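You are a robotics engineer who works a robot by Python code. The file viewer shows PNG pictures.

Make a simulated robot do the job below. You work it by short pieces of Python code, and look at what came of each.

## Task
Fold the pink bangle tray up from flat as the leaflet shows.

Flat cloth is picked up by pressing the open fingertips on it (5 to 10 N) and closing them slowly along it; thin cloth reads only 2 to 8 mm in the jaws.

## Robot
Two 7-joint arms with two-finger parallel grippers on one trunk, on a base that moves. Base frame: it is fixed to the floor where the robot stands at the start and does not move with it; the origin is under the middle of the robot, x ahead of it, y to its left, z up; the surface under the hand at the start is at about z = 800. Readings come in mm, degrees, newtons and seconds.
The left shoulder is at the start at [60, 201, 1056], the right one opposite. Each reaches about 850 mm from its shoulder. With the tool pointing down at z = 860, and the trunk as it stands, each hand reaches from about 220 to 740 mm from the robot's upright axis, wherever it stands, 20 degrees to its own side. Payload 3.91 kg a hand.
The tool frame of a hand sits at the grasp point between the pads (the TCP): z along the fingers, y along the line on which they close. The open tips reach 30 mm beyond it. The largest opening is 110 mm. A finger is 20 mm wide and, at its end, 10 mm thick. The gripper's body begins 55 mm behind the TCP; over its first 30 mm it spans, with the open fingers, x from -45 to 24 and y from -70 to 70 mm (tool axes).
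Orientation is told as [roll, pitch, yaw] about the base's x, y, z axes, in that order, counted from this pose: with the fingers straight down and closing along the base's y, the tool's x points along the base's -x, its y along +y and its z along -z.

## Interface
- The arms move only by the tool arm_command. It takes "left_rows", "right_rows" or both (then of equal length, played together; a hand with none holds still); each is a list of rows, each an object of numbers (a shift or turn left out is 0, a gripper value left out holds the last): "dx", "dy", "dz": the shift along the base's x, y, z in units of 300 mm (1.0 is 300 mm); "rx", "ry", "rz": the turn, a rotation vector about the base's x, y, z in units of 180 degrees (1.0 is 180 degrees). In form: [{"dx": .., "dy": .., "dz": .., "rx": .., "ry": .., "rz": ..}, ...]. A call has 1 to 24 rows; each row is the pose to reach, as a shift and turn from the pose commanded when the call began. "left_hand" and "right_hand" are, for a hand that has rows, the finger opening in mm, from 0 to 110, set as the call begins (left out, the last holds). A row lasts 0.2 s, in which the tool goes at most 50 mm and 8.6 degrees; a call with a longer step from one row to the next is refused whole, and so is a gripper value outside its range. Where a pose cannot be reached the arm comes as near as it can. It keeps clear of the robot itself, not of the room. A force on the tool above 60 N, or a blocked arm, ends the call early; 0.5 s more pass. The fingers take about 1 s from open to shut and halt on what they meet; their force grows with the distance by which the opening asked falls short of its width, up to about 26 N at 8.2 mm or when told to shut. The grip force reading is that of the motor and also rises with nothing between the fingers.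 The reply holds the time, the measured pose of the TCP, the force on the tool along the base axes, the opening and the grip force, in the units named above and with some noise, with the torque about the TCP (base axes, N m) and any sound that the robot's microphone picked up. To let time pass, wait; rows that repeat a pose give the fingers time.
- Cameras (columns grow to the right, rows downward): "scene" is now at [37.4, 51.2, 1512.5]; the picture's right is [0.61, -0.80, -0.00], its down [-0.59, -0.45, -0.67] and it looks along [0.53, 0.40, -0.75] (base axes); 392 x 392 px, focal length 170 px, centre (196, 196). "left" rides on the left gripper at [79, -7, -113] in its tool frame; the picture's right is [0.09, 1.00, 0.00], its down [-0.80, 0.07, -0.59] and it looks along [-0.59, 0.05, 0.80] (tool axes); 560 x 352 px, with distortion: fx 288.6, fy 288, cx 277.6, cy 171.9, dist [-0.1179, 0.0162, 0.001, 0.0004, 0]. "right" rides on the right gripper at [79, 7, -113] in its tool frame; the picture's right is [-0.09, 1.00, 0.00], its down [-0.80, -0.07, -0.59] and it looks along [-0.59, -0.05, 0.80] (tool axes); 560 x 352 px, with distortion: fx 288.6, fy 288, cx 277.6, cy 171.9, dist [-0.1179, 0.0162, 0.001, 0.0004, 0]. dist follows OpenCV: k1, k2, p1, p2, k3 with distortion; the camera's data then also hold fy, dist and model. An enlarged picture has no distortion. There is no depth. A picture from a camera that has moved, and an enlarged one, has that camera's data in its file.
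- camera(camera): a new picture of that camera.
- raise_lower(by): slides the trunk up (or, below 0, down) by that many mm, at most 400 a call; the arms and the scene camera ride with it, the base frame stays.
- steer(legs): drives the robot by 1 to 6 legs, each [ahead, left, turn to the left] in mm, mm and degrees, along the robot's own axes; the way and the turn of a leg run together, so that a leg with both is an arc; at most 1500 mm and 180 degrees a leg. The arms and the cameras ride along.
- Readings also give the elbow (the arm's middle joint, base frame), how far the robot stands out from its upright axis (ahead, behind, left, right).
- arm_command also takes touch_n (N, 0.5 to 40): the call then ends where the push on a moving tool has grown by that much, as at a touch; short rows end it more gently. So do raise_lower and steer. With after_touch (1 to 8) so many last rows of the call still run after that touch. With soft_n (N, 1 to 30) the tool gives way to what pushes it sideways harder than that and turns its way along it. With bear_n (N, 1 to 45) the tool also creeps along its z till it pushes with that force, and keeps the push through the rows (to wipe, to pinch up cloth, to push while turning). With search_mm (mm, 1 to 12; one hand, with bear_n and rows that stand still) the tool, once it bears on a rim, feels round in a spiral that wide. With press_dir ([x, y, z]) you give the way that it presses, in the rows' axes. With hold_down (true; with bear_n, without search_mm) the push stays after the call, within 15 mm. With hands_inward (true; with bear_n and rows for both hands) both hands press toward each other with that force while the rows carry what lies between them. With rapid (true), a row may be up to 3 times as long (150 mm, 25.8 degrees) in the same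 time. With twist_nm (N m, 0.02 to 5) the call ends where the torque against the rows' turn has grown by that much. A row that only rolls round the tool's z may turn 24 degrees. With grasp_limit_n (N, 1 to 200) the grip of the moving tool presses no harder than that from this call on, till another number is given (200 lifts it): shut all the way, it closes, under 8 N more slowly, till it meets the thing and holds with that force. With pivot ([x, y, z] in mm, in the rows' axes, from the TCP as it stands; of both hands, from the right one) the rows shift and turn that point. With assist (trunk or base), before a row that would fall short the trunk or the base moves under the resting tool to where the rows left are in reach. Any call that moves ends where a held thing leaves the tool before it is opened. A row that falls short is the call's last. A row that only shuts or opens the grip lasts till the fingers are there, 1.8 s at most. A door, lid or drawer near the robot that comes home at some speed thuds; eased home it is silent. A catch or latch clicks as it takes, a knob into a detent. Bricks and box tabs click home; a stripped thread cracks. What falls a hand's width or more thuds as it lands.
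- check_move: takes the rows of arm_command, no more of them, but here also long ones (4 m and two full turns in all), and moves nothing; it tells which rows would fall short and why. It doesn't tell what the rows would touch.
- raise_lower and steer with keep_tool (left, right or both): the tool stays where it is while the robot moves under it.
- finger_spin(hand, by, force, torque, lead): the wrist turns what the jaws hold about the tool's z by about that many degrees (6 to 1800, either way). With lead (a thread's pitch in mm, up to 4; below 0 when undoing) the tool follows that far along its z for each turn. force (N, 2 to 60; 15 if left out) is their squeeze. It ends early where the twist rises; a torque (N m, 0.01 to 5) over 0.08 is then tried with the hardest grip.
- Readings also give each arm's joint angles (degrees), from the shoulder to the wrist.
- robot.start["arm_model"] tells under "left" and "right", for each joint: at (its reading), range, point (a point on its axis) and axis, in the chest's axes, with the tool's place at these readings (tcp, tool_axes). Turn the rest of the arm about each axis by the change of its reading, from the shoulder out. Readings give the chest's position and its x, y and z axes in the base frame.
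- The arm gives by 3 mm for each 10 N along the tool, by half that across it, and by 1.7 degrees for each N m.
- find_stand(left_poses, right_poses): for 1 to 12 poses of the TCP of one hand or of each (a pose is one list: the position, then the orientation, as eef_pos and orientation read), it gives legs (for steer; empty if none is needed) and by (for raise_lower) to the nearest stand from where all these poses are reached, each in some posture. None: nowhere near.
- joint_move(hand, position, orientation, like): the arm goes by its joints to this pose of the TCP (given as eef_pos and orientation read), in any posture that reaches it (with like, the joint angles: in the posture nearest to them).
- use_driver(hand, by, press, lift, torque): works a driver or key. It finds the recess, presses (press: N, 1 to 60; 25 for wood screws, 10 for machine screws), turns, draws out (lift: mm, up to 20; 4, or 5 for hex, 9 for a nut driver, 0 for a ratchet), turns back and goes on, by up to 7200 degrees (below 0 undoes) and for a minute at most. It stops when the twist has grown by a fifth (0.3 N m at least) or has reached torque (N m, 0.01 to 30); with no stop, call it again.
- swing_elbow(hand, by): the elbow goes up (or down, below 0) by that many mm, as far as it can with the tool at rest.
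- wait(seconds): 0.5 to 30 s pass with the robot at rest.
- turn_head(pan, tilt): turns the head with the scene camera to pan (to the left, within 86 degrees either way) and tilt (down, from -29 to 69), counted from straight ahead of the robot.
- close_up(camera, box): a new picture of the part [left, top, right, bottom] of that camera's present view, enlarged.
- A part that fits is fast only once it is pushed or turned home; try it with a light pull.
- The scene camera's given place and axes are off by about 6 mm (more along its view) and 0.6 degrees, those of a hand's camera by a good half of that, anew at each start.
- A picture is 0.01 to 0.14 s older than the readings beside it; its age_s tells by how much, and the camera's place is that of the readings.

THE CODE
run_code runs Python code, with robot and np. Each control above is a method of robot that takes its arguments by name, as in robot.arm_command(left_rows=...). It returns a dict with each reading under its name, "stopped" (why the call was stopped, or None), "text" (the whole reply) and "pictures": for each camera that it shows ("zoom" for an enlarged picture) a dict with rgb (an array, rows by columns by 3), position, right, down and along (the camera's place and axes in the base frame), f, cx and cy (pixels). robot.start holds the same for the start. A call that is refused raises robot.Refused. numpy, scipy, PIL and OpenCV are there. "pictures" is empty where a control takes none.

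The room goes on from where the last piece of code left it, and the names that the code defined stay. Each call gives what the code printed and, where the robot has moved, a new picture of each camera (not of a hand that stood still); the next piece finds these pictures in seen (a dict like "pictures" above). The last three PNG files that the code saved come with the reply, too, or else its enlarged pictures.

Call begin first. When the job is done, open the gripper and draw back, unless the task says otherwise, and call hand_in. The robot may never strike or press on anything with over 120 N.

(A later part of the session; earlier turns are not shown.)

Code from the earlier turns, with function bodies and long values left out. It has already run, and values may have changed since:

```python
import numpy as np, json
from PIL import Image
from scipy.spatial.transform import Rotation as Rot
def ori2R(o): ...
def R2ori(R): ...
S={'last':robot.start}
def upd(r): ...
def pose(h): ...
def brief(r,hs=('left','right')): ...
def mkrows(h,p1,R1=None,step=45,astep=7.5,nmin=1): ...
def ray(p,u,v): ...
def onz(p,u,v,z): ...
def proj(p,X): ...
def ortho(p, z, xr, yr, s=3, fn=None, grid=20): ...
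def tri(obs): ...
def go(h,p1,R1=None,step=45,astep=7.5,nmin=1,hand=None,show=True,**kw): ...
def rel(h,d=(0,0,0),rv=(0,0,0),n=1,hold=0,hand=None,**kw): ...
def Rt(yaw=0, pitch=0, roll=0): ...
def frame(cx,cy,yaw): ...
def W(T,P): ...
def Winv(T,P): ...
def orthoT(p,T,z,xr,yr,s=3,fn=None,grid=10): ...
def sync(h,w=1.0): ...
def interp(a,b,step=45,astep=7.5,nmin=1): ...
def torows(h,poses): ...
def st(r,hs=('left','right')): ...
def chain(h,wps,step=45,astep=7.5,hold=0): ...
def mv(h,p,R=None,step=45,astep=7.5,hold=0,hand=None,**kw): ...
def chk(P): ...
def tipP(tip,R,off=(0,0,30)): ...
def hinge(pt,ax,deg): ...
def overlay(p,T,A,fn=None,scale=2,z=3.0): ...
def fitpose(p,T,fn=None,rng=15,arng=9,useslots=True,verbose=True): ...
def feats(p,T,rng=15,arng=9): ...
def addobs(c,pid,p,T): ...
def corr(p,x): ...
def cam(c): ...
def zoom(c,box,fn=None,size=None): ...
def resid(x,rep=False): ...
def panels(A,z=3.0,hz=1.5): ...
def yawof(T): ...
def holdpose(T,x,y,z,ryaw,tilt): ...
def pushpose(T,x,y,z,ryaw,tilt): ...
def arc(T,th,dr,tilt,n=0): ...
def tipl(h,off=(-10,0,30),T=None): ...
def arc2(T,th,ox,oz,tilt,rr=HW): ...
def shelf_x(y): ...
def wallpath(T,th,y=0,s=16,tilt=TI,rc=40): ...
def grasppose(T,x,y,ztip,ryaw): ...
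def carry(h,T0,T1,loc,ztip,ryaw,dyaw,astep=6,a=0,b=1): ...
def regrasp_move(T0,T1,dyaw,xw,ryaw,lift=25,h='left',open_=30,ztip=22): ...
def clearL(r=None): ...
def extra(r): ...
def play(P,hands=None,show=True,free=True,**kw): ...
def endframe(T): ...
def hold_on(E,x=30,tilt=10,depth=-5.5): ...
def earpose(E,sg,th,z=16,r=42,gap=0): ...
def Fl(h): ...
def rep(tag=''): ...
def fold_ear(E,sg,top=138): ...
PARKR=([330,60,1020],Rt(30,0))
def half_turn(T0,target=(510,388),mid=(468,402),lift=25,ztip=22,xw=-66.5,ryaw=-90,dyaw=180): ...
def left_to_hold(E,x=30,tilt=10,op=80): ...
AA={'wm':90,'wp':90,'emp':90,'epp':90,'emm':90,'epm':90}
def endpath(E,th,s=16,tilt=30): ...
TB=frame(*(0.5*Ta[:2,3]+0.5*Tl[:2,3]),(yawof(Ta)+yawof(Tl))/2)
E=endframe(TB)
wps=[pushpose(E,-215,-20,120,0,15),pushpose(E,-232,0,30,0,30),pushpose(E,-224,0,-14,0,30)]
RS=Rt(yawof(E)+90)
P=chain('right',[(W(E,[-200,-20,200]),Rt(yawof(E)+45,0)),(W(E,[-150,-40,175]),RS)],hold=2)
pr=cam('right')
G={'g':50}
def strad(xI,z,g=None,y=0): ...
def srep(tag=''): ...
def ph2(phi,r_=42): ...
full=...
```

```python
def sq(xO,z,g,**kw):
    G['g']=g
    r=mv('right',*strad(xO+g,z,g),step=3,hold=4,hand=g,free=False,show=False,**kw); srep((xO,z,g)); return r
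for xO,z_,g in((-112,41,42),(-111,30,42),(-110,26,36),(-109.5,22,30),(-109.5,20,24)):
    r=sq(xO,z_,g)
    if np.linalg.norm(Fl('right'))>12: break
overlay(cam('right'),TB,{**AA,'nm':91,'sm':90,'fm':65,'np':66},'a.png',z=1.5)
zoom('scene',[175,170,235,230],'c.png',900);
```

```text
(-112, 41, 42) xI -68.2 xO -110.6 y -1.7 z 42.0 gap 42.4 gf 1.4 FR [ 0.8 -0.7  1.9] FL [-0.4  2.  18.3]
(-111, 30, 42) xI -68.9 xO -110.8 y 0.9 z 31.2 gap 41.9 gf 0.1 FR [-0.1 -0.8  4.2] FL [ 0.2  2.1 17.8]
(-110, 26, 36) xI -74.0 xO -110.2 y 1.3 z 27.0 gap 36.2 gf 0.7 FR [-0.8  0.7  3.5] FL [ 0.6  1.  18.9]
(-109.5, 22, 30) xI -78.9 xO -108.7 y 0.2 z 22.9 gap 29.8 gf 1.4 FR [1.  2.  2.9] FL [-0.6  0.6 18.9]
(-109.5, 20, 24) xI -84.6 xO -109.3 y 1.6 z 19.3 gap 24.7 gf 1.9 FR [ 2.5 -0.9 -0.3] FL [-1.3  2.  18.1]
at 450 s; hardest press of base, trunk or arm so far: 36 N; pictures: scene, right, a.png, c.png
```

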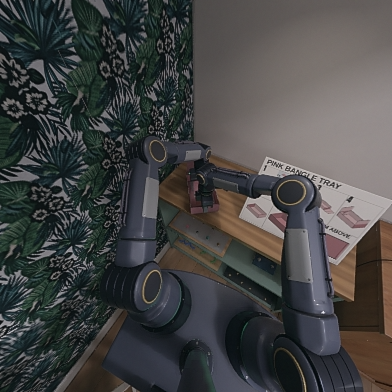

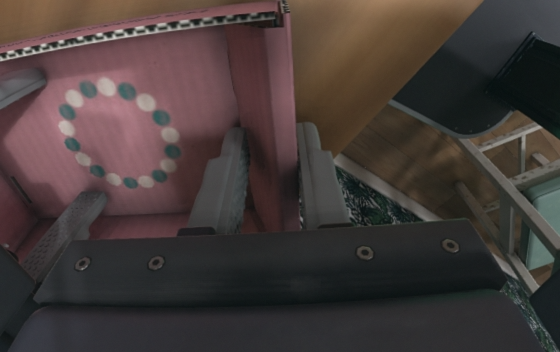

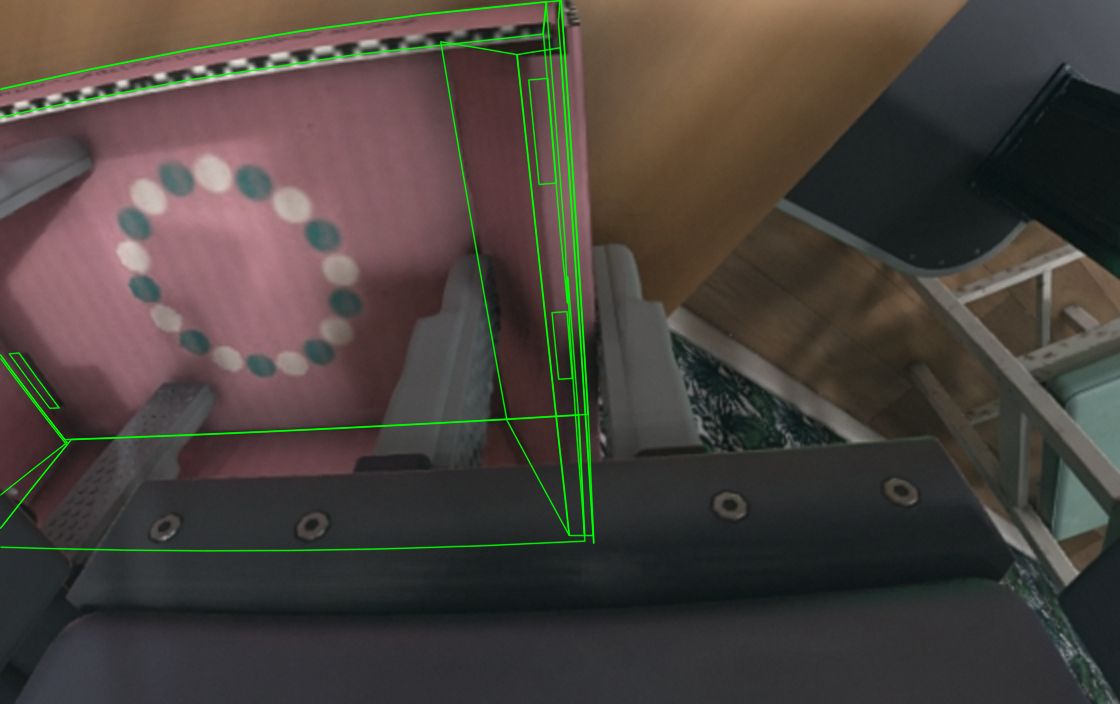

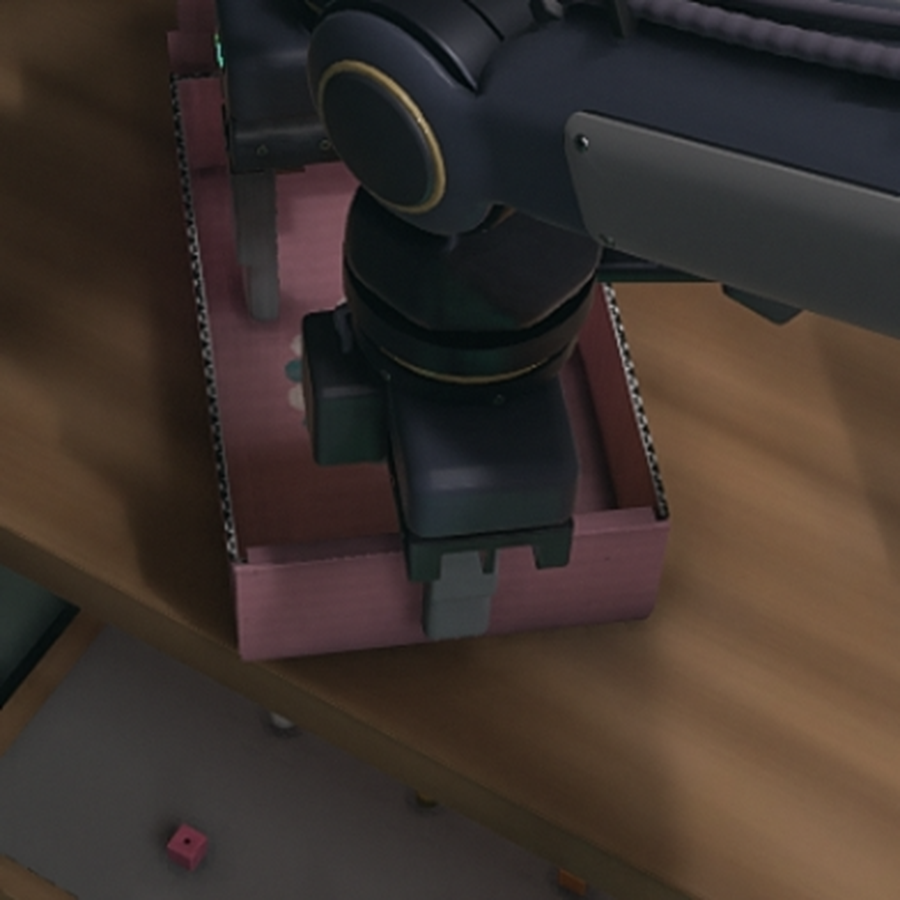

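```python
for xO,z_,g in((-109.5,18,19),(-109.5,16,15),(-109.5,15,11),(-109,15,7.5)):
    r=sq(xO,z_,g)
    if np.linalg.norm(Fl('right'))>12: break
print(r['text'])
zoom('right',[200,0,400,125],'a.png',1120)
zoom('scene',[175,170,235,230],'c.png',900);
```

```text
(-109.5, 18, 19) xI -87.3 xO -109.6 y 1.4 z 19.1 gap 22.3 gf 9.3 FR [3.6 0.5 1.9] FL [-0.3  0.8 18. ]
(-109.5, 16, 15) xI -90.3 xO -110.7 y 1.1 z 19.9 gap 20.4 gf 16.0 FR [3.5 0.4 7.4] FL [-0.   2.5 19. ]
(-109.5, 15, 11) xI -91.3 xO -110.8 y 1.1 z 20.0 gap 19.5 gf 23.1 FR [ 5.2 -0.2  8.7] FL [ 0.3  2.3 18.2]
(-109, 15, 7.5) xI -89.3 xO -108.4 y 0.7 z 19.8 gap 19.1 gf 21.7 FR [9.  1.9 9.7] FL [-0.9  0.6 18.8]
t: 454.2
left_eef_pos: [538.5, 414.5, 832.4]
left_orientation: [0.0, -4.6, -134.9]
left_ft_force: [-1.1, -0.2, 18.8]
left_mean force: [-1.22, 0.02, 18.77]
left_ft_torque: [0.11, -0.07, 0.01]
left_finger_gap: 80.2
left_gripper_force: 0.2
left_joint angles: [9.4, 60.7, 12.4, 63.6, -32.5, 63.7, -136.7]
left_elbow: [279.1, 425.5, 1194.2]
right_eef_pos: [438.0, 316.1, 849.8]
right_orientation: [-1.6, -0.1, 134.8]
right_ft_force: [5.1, 7.7, 9.7]
right_mean force: [4.9, 7.22, 9.44]
right_ft_torque: [0.43, -0.66, -0.03]
right_finger_gap: 19.1
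right_gripper_force: 21.7
right_joint angles: [-23.6, 73.9, 28.9, 68.4, -50.8, 63.9, -50.9]
right_elbow: [400.8, 26.9, 1186.0]
right joints allow a turn about the tool's z of: [270.0, -130.0]
trunk travel left (down, up): [-499.0, 91.0]
robot x, y, heading: [19.1, 35.8, 16.0]
stands out: [699.0, 287.0, 377.0, 293.0]
chest position: [26.6, 36.7, 1053.7]
chest axes: [[0.9603, 0.279, -0.0014], [-0.279, 0.9603, -0.0009], [0.0011, 0.0012, 1.0]]
head pan, tilt: [22.0, 51.9]
hardest press of base, trunk or arm so far: 36 N
stops so far: 1
at 454 s; hardest press of base, trunk or arm so far: 36 N; pictures: scene, right, a.png, c.png
```

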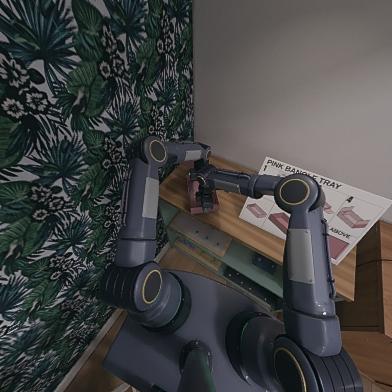

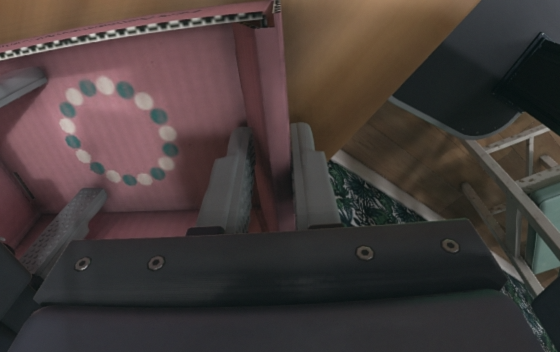

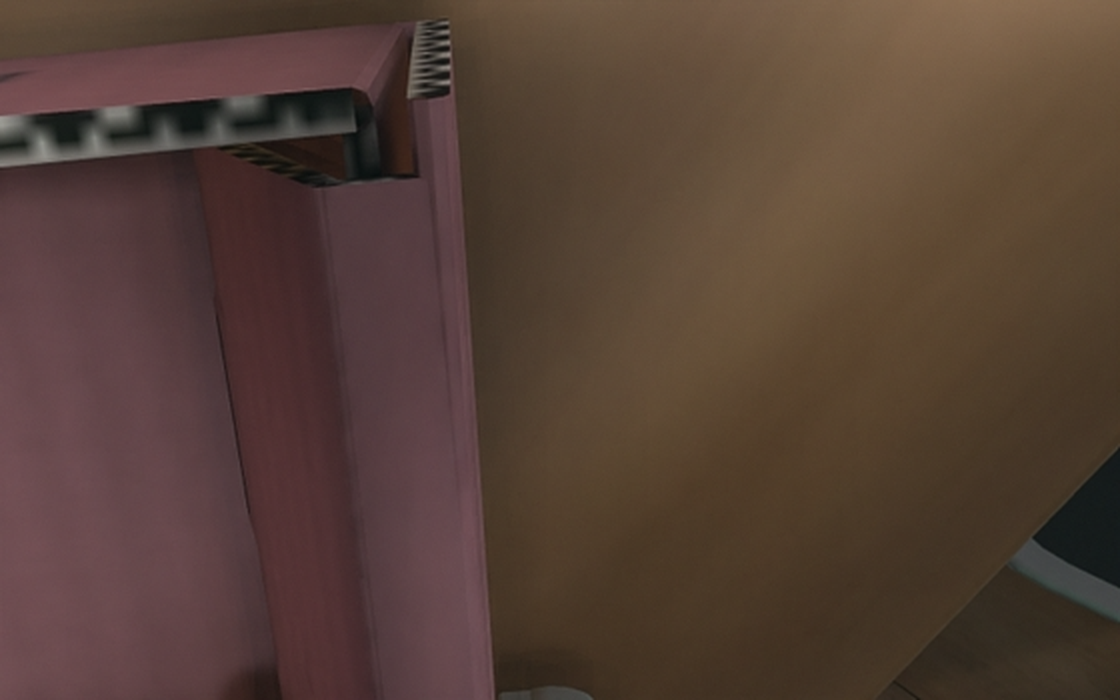

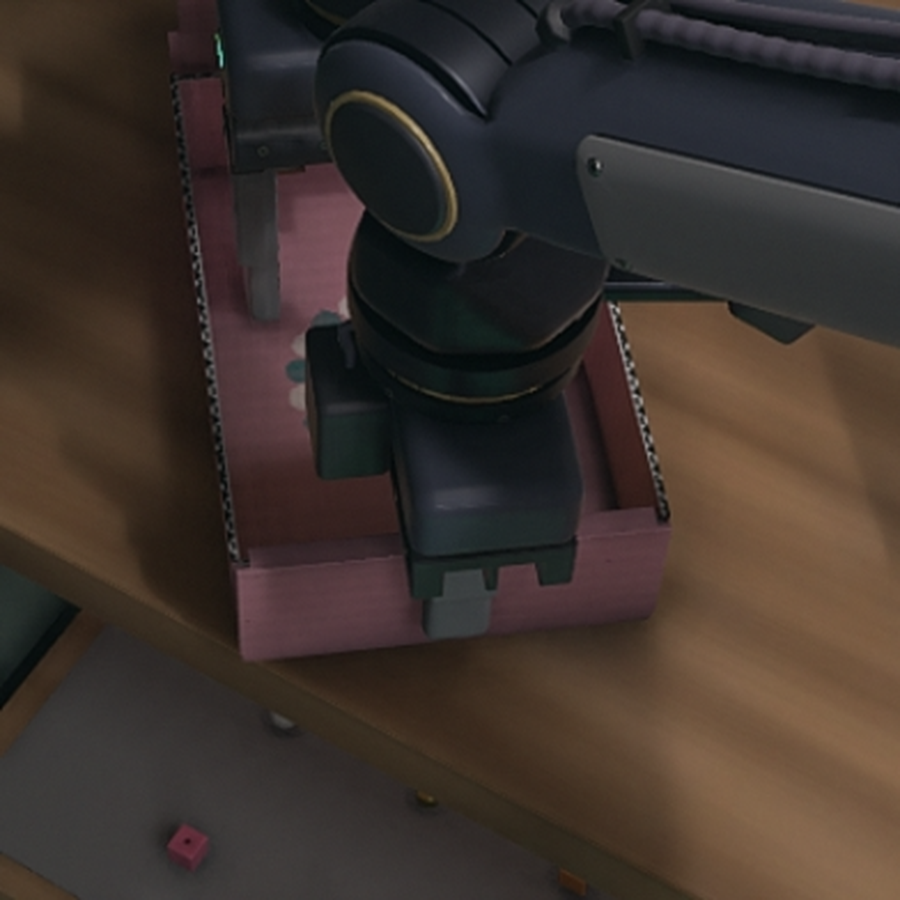

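```python
for z_ in (18,20,22,24,26):
    g=S['last']['right_finger_gap']
    r=mv('right',W(E,[-109.5+g/2-1,0,z_+30]),Rt(yawof(E)+90),step=2,hold=3,free=False,show=False); srep(z_)
    if r['right_finger_gap']<12 or Fl('right')[2]<-6: break
zoom('right',[200,0,400,125],'a.png',1120)
zoom('scene',[175,170,235,230],'c.png',900);
```

```text
18 xI -89.0 xO -108.1 y 0.7 z 20.0 gap 19.1 gf 21.3 FR [1.3 1.3 3.9] FL [-0.   1.4 18.1]
20 xI -89.2 xO -108.2 y 1.2 z 20.4 gap 19.0 gf 21.3 FR [1.4 1.6 1.4] FL [-0.8  1.5 18.9]
22 xI -91.7 xO -109.2 y -0.9 z 21.0 gap 17.5 gf 18.6 FR [-0.4  1.5 -2.4] FL [-0.4  0.3 18.3]
24 xI -95.8 xO -108.1 y 0.2 z 22.9 gap 12.3 gf 15.2 FR [-2.3 -0.6 -3.1] FL [ 0.  -0.1 16.8]
26 xI -98.8 xO -108.9 y -0.3 z 24.0 gap 10.1 gf 10.1 FR [ 2.8 -1.4 -5.3] FL [-1.3  0.1 19.1]
at 460 s; hardest press of base, trunk or arm so far: 36 N; pictures: scene, right, a.png, c.png
```

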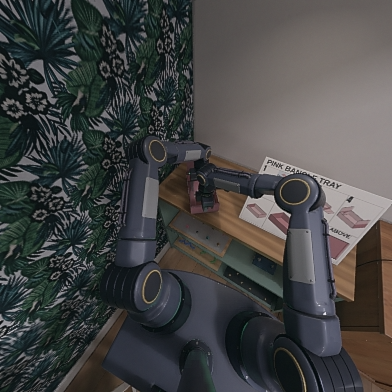

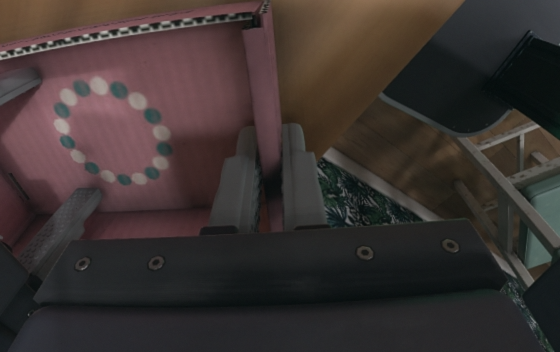

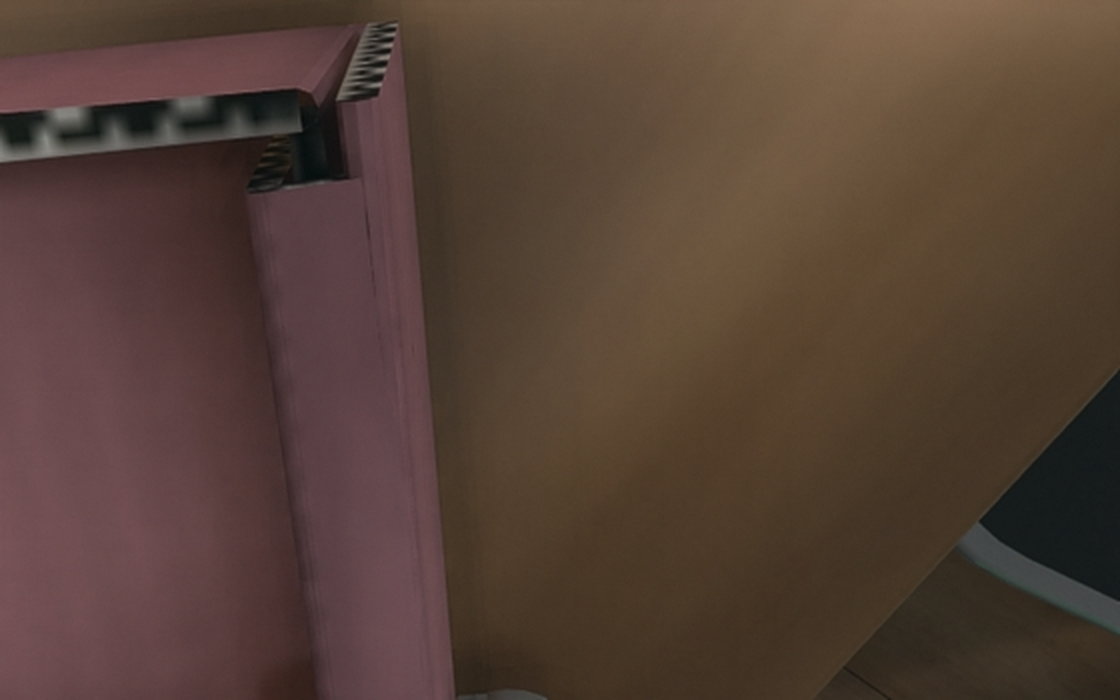

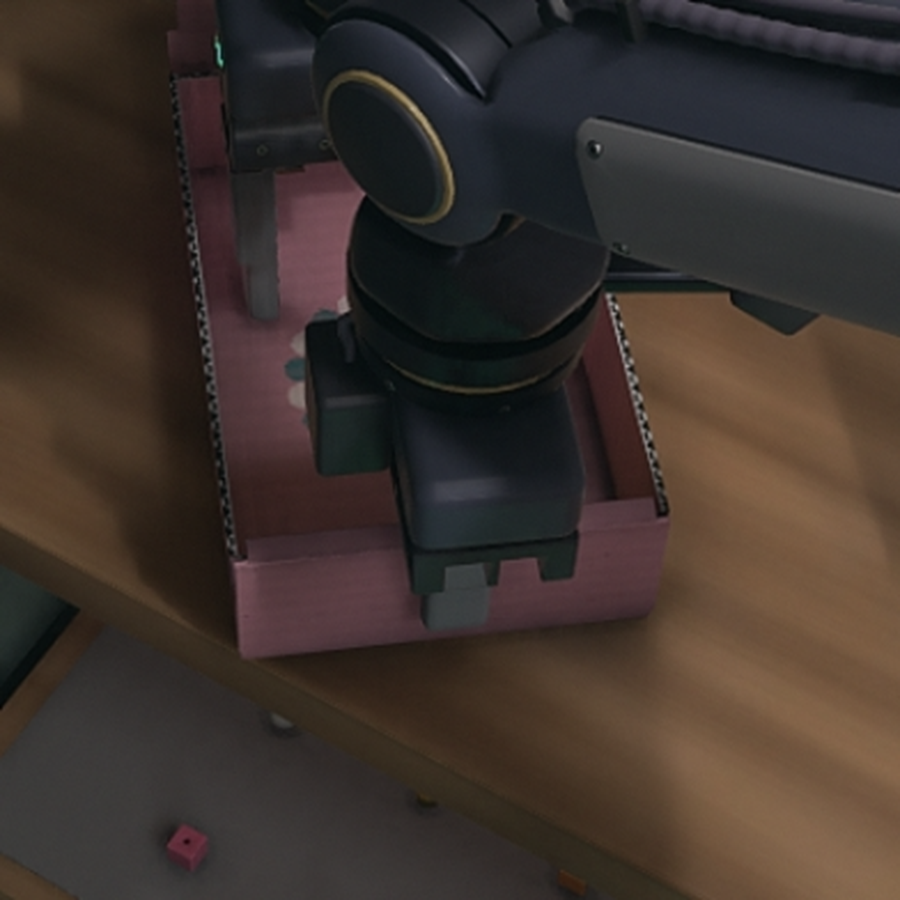

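```python
r=mv('right',W(E,[-104.5,0,25+30]),Rt(yawof(E)+90),step=2,hold=4,hand=3,free=False,show=False); srep(25)
for z_ in (23.5,22,20.5,19):
    r=mv('right',W(E,[-104.5,0,z_+30]),Rt(yawof(E)+90),step=2,hold=3,free=False,show=False); srep(z_)
    if Fl('right')[2]>7: break
zoom('right',[200,0,400,125],'a.png',1120);
```

```text
25 xI -99.3 xO -108.6 y 0.6 z 22.7 gap 9.3 gf 18.1 FR [-0.8  1.6 -3.9] FL [ 0.7 -1.  18. ]
23.5 xI -99.4 xO -108.6 y 0.7 z 22.3 gap 9.2 gf 18.7 FR [-0.9 -0.2 -2.5] FL [ 0.8 -0.2 17.1]
22 xI -99.9 xO -108.5 y 0.6 z 22.2 gap 8.6 gf 17.3 FR [1.6 1.3 1.6] FL [ 0.4 -0.6 17.1]
20.5 xI -99.9 xO -108.5 y 0.6 z 22.2 gap 8.6 gf 16.8 FR [0.8 2.4 3.4] FL [ 0.2 -0.1 18.2]
19 xI -99.9 xO -108.5 y 0.6 z 22.2 gap 8.6 gf 16.9 FR [-0.2  1.6  8.6] FL [ 1.3 -0.5 17.5]
at 465 s; hardest press of base, trunk or arm so far: 36 N; pictures: scene, a.png
```

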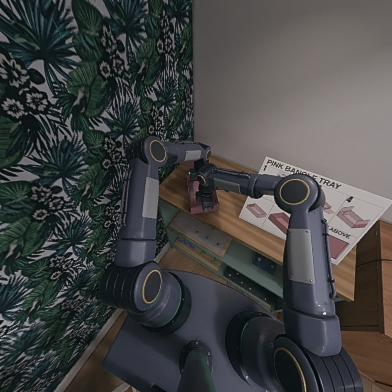

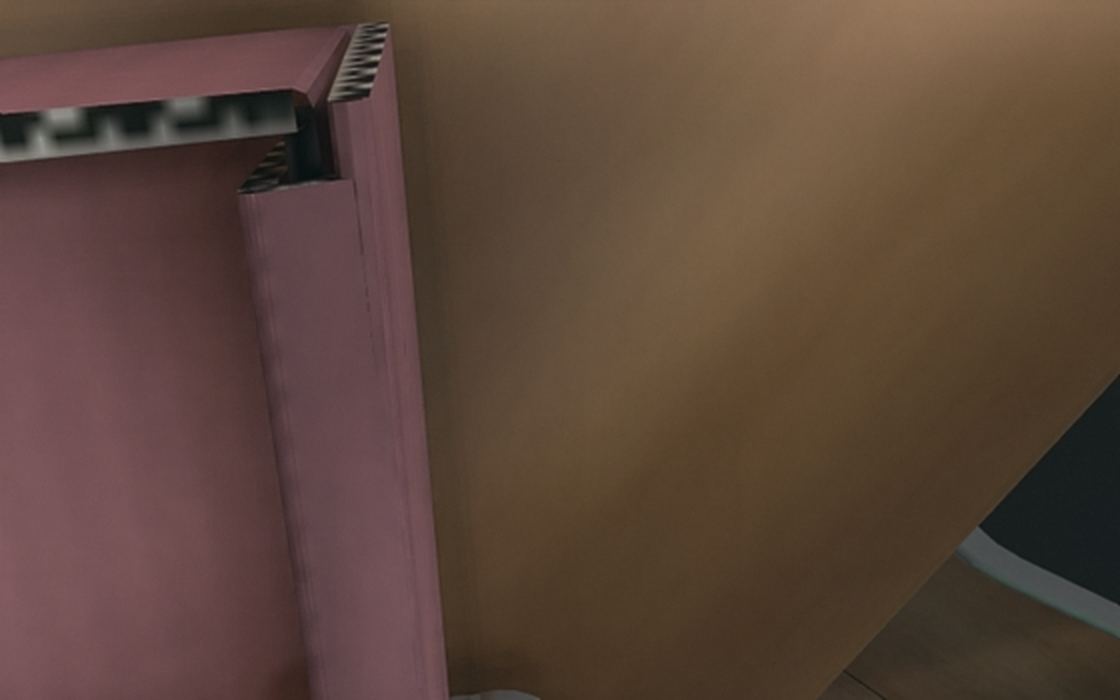

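```python
LOG=[]
_upd=upd
def upd(r):
    LOG.append(r.get('text','')); return _upd(r)
r=mv('right',W(E,[-104.3,0,22+30]),Rt(yawof(E)+90),step=2,hold=2,free=False,show=False); srep()
for g in (13,18,26):
    G['g']=g
    r=mv('right',W(E,[-104.3+(g-10)/2*0.6,0,22+30]),Rt(yawof(E)+90),step=2,hold=4,hand=g,free=False,show=False); srep(g)
zoom('right',[200,0,400,125],'a.png',1120);
```

```text
xI -99.9 xO -108.5 y 0.6 z 22.2 gap 8.6 gf 17.5 FR [1.3 1.4 0.7] FL [-0.3 -0.7 18. ]
13 xI -97.1 xO -109.9 y 0.6 z 21.8 gap 12.8 gf 0.1 FR [ 0.1  0.5 -0.6] FL [-0.5  0.2 17. ]
18 xI -93.5 xO -111.0 y -1.9 z 21.4 gap 17.5 gf 0.0 FR [-0.6 -1.3 -0.5] FL [-0.4 -0.3 16.9]
26 xI -86.8 xO -112.5 y -0.1 z 22.5 gap 25.7 gf 0.1 FR [-0.6 -0.4  0.4] FL [-0.3 -0.7 18.2]
at 470 s; hardest press of base, trunk or arm so far: 36 N; pictures: scene, right, a.png
```

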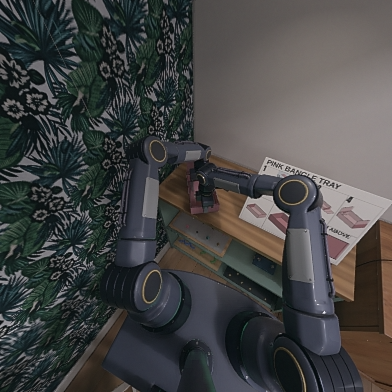

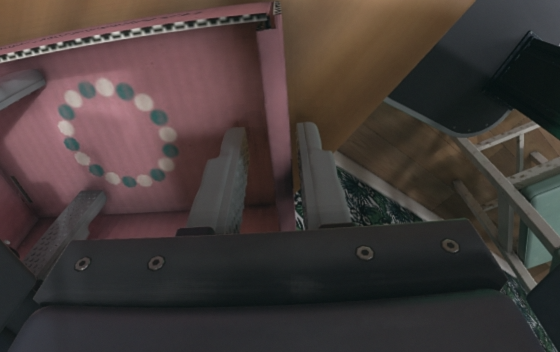

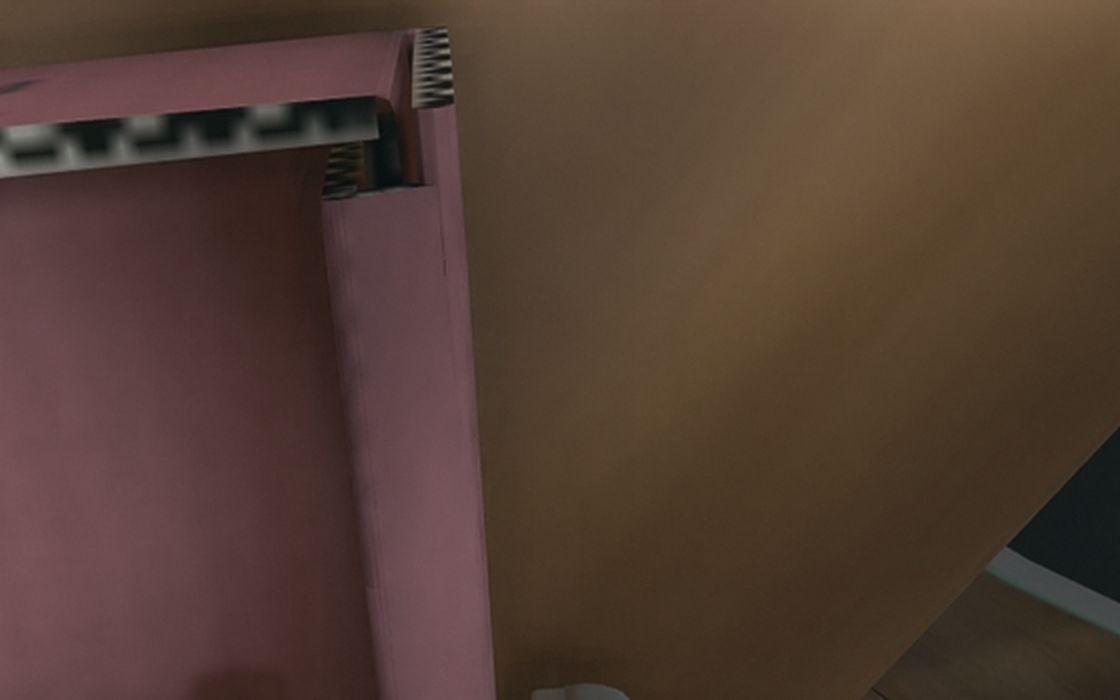

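```python
r=mv('right',W(E,[-100,0,130]),Rt(yawof(E)+90),step=20)
r=play({'right':chain('right',[(W(E,[-190,-70,210]),Rt(95)),PARKR])},{'right':0})
r=mv('left',*holdpose(E,48,0,20,-180,5),step=8,show=False)
r=mv('left',*holdpose(E,30,0,90,-180,5),step=25,hold=2)
pl=cam('left'); Tl=fitpose(pl,TB)
r=mv('left',*holdpose(E,-50,0,80,-180,10),step=25,hold=2); robot.wait(seconds=0.5)
pl=cam('left'); overlay(pl,Tl,{**AA,'nm':90,'sm':90,'fm':90,'np':66},'a.png',z=1.5)
zoom('left',[170,50,390,188],'b.png',1120);
```

```text
R [438.2, 316.0, 930.9] [-0.1, -0.1, 134.9] F [-0.4, 0.1, -0.3] T [0.0, 0.01, 0.0] gap 25.7 err [-0.   0.5  0.7] elb [ 391.   14. 1216.]
R [329.8, 58.6, 1017.8] [0.1, -0.3, 29.8] F [-0.1, -0.1, -0.4] T [0.0, -0.01, 0.03] gap 0.1 err [-0.1 -1.  -1.7] elb [ 240. -199. 1376.]
L [523.7, 402.8, 920.5] [-0.2, -5.0, -134.9] F [0.1, 0.4, 0.4] T [0.0, 0.0, 0.01] gap 80.2 err [-1.1  0.6 -0.2] elb [ 249.  416. 1247.]
  clear 126
fit [508.1 387.4] -44.88 n 19 slots 2 res 0.37 scale 1.0001 flip 1
L [470.3, 347.3, 911.4] [0.1, -10.1, -135.4] F [0.0, 0.6, 0.1] T [0.02, -0.03, 0.0] gap 80.2 err [-0.  -0.1  0.1] elb [ 226.  418. 1270.]
  clear 121
at 479 s; hardest press of base, trunk or arm so far: 36 N; pictures: scene, right, left, a.png, b.png
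```

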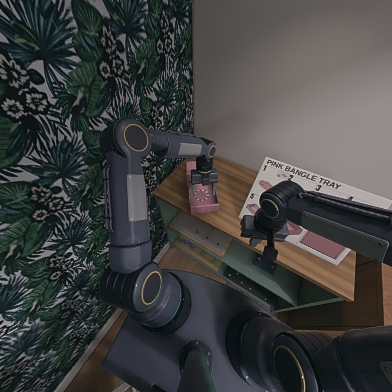

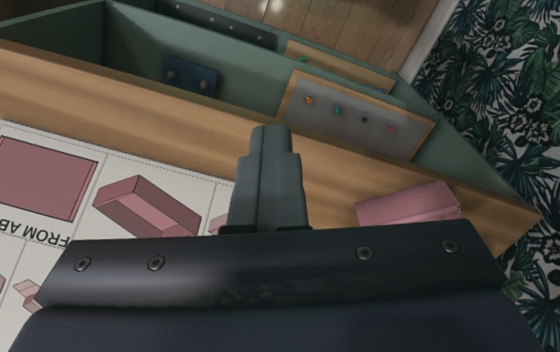

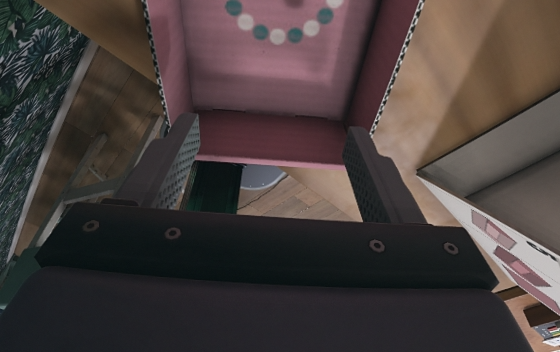

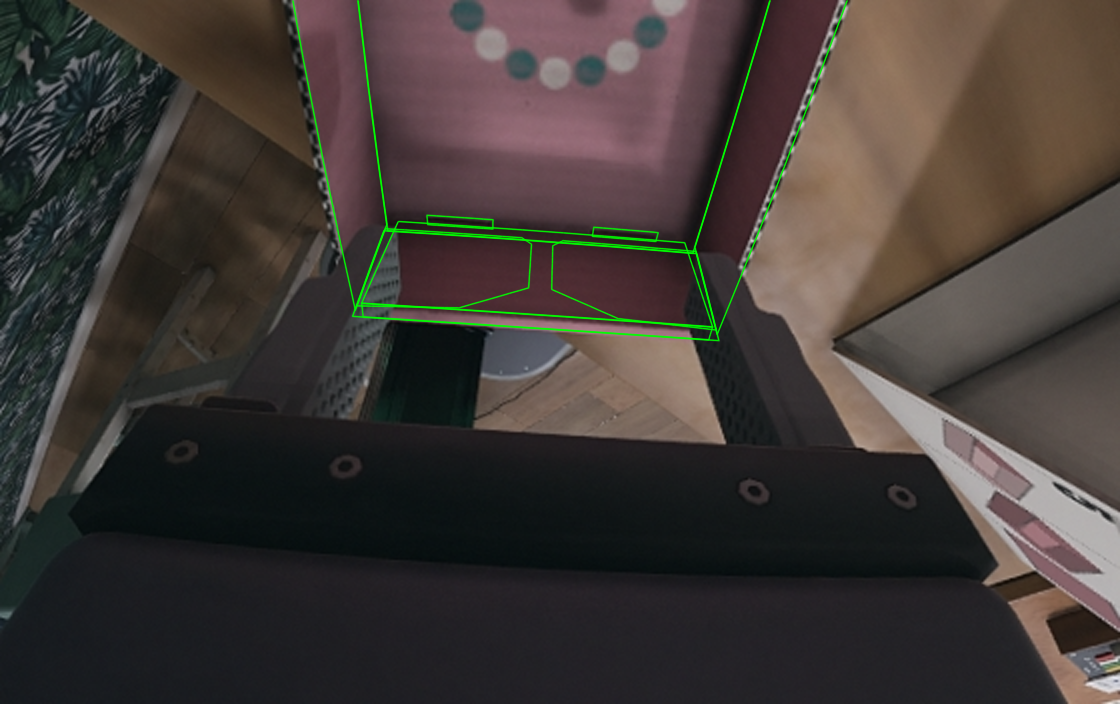

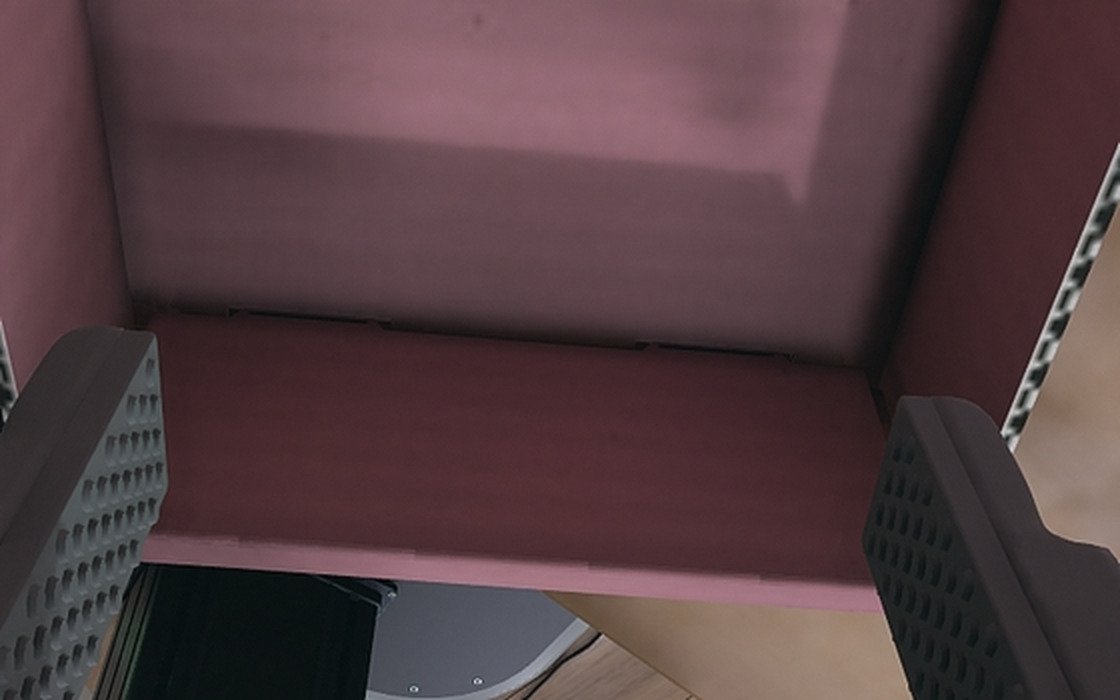

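```python
def zb(c,box,fn,gamma=0.55,size=1120):
    p=zoom(c,box); im=(255*(p['rgb']/255.)**gamma).astype(np.uint8)
    im=Image.fromarray(im); im.resize((size,int(size*im.height/im.width)),Image.LANCZOS).save(fn); return p
def zat(c,X,w,fn,**kw):
    uv=proj(cam(c),X)[0]; h=w*(352/560 if c!='scene' else 1)
    return zb(c,[uv[0]-w/2,uv[1]-h/2,uv[0]+w/2,uv[1]+h/2],fn,**kw)
El=endframe(Tl)
zat('left',W(El,[-100,35,4]),70,'a.png'); zat('left',W(El,[-100,-35,4]),70,'b.png');
```

```text
at 479 s; hardest press of base, trunk or arm so far: 36 N; pictures: a.png, b.png
```

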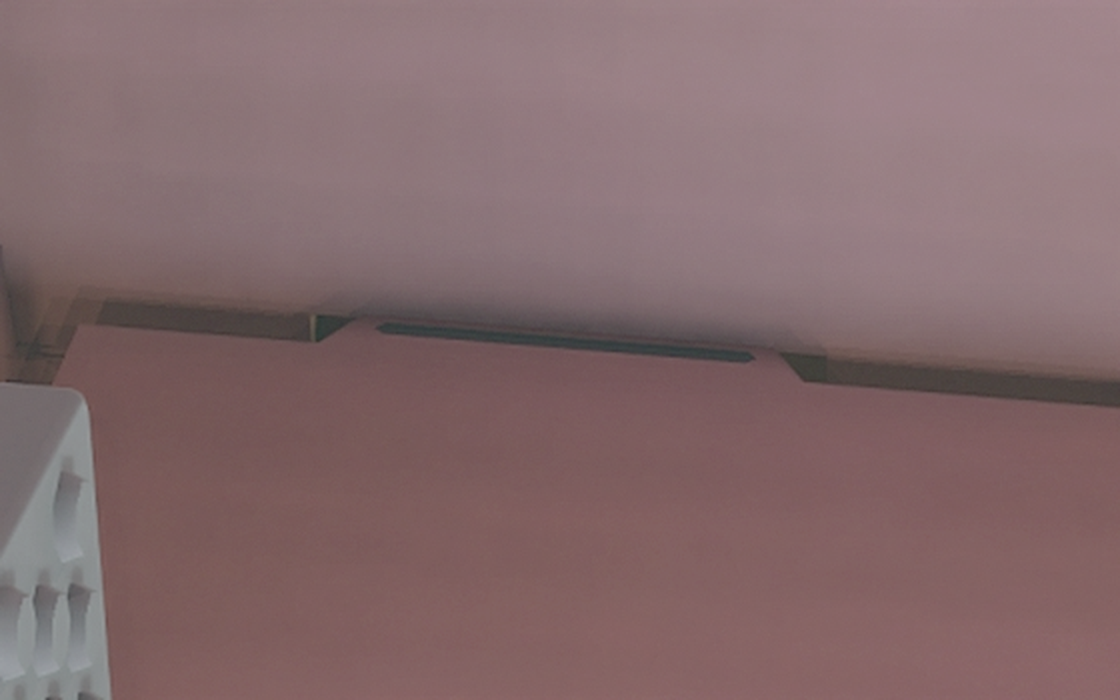

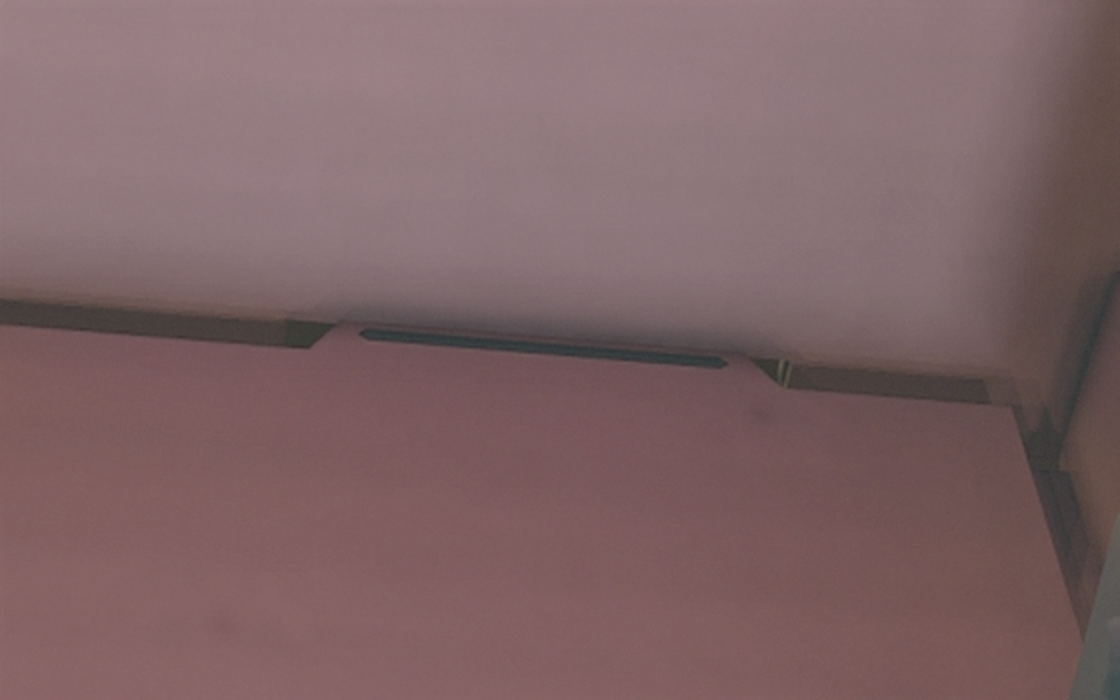

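```python
Em=endframe(frame(*(0.5*TB[:2,3]+0.5*Tl[:2,3]),yawof(Tl)))
r=mv('left',*holdpose(Em,-92,0,70,-180,15),step=20,hand=60,hold=3)
for z_ in (58,56,54.5,53,51.5,50,48.5):
    r=mv('left',*holdpose(Em,-92,0,z_,-180,15),step=3,hold=3,free=False,show=False); print(z_,tipl('left',(10,0,30),T=Em).round(1),Fl('left').round(1))
    if Fl('left')[2]>12: break
zat('left',W(El,[-100,35,4]),70,'a.png'); zat('left',W(El,[-100,-35,4]),70,'b.png');
```

```text
L [442.0, 319.8, 901.7] [0.1, -14.9, -134.8] F [0.2, -0.1, 0.1] T [-0.02, -0.01, -0.03] gap 59.7 err [-0.3 -0.2  0.1] elb [ 222.  417. 1269.]
  clear 122
58 [-92.5   0.5  57.9] [-0.3 -0.4  0. ]
56 [-91.3  -0.2  56.6] [0.2 0.4 0.5]
54.5 [-91.4  -0.1  56.5] [ 0.4 -0.3  1.4]
53 [-91.3  -0.1  56.2] [-2.   2.7  8.1]
51.5 [-91.4  -0.1  56.2] [-1.8  1.4  8. ]
50 [-92.5  -0.2  55.2] [-2.5  4.3 13.3]
at 487 s; hardest press of base, trunk or arm so far: 36 N; pictures: scene, left, a.png, b.png
```

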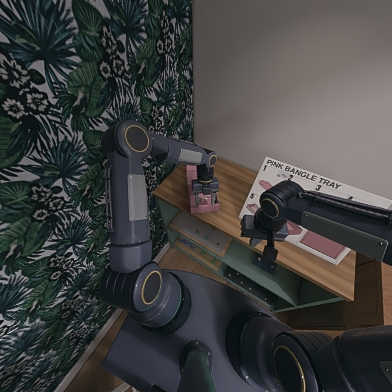

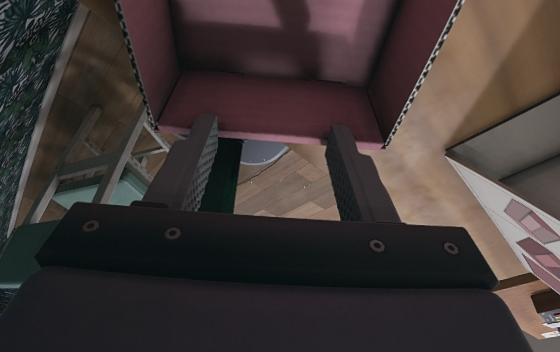

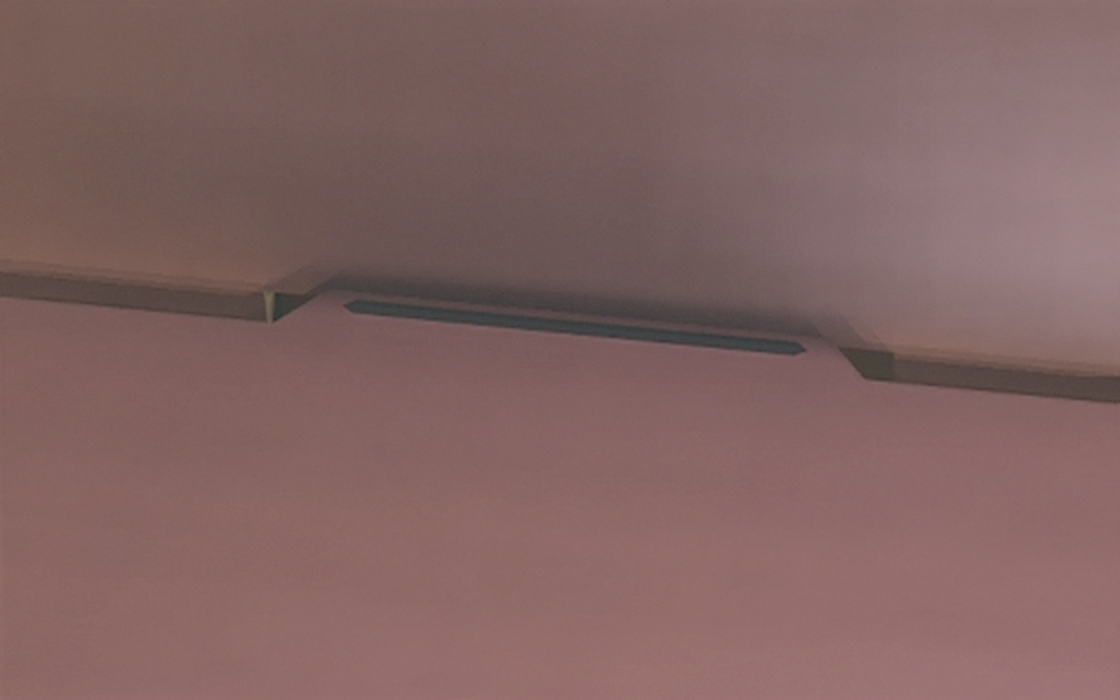

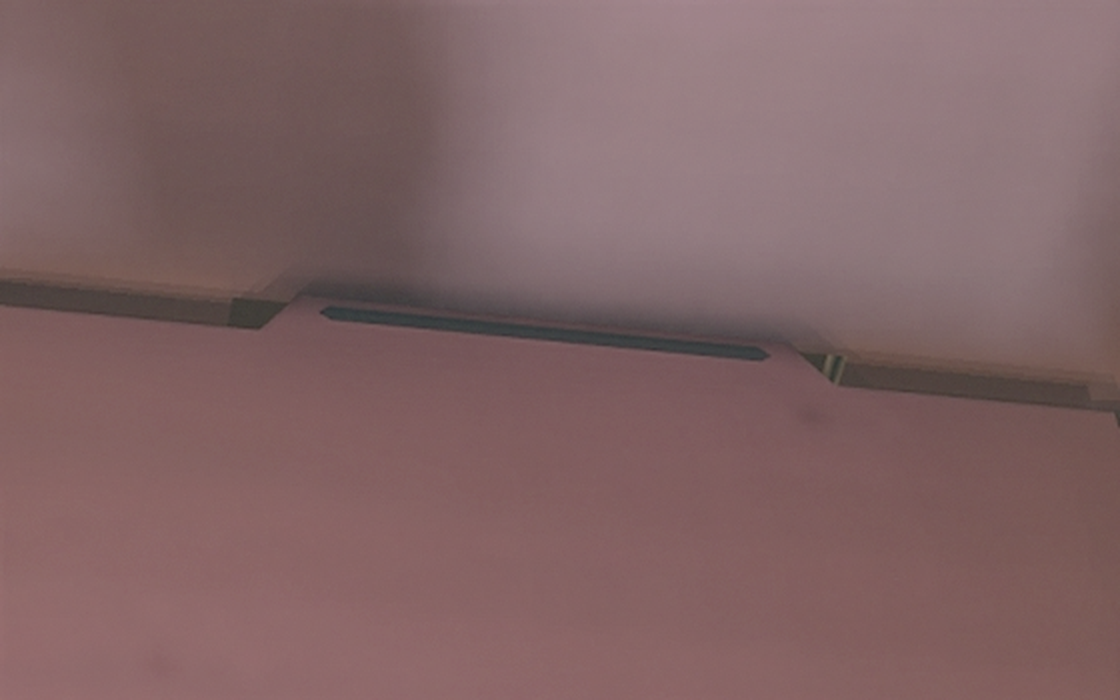

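```python
r=mv('left',*holdpose(Em,-92,0,75,-180,15),step=6,show=False)
r=mv('left',*holdpose(Em,45,0,75,-180,15),step=25,hand=90,hold=2); robot.wait(seconds=0.5)
Tl=fitpose(cam('left'),Tl); El=endframe(Tl)
def rolled(E,xc,z,roll):
    R=Rot.from_rotvec(E[:3,1]*roll,degrees=True).as_matrix()@Rt(yawof(E)+90)
    return tipP(W(E,[xc,0,z]),R)
wps=[(W(E,[-190,-70,210]),Rt(95)),rolled(E,-103,110,0)]
print(rolled(E,-103,10,5)[1][:,2]@E[:3,:3])
print(chk({'right':wps+[rolled(E,-105,60,5),rolled(E,-106,6,5)]}))
r=play({'right':chain('right',wps,hold=2)},{'right':30}); robot.wait(seconds=0.5)
pr=cam('right'); Tr=fitpose(pr,TB); print(Winv(E,Tr[:3,3]),Winv(E,Tl[:3,3]))
overlay(pr,TB,{**AA,'nm':90,'sm':90,'fm':90,'np':66},'a.png',z=0)
zat('left',W(El,[-100,0,10]),170,'b.png');
```

```text
L [538.2, 417.8, 905.5] [-0.1, -15.3, -134.9] F [-0.6, 0.1, -0.4] T [0.02, -0.01, -0.02] gap 90.1 err [-0.6  0.4 -0.8] elb [ 278.  425. 1196.]
  clear 120
fit [507.2 387. ] -44.89 n 19 slots 2 res 0.45 scale 1.0048 flip 1
[-0.087 -0.    -0.996]
every row is in reach
R [435.9, 313.0, 941.4] [0.1, -0.2, 135.0] F [0.2, -0.1, -0.9] T [-0.01, -0.03, 0.03] gap 30.1 err [-0.2 -0.2  1. ] elb [ 389.   14. 1224.]
fit [506.5 385.5] -44.82 n 16 slots 1 res 0.57 scale 0.9914 flip 1
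[-2.12   1.473  0.   ] [-0.582  2.035  0.   ]
at 495 s; hardest press of base, trunk or arm so far: 36 N; pictures: scene, right, left, a.png, b.png
```

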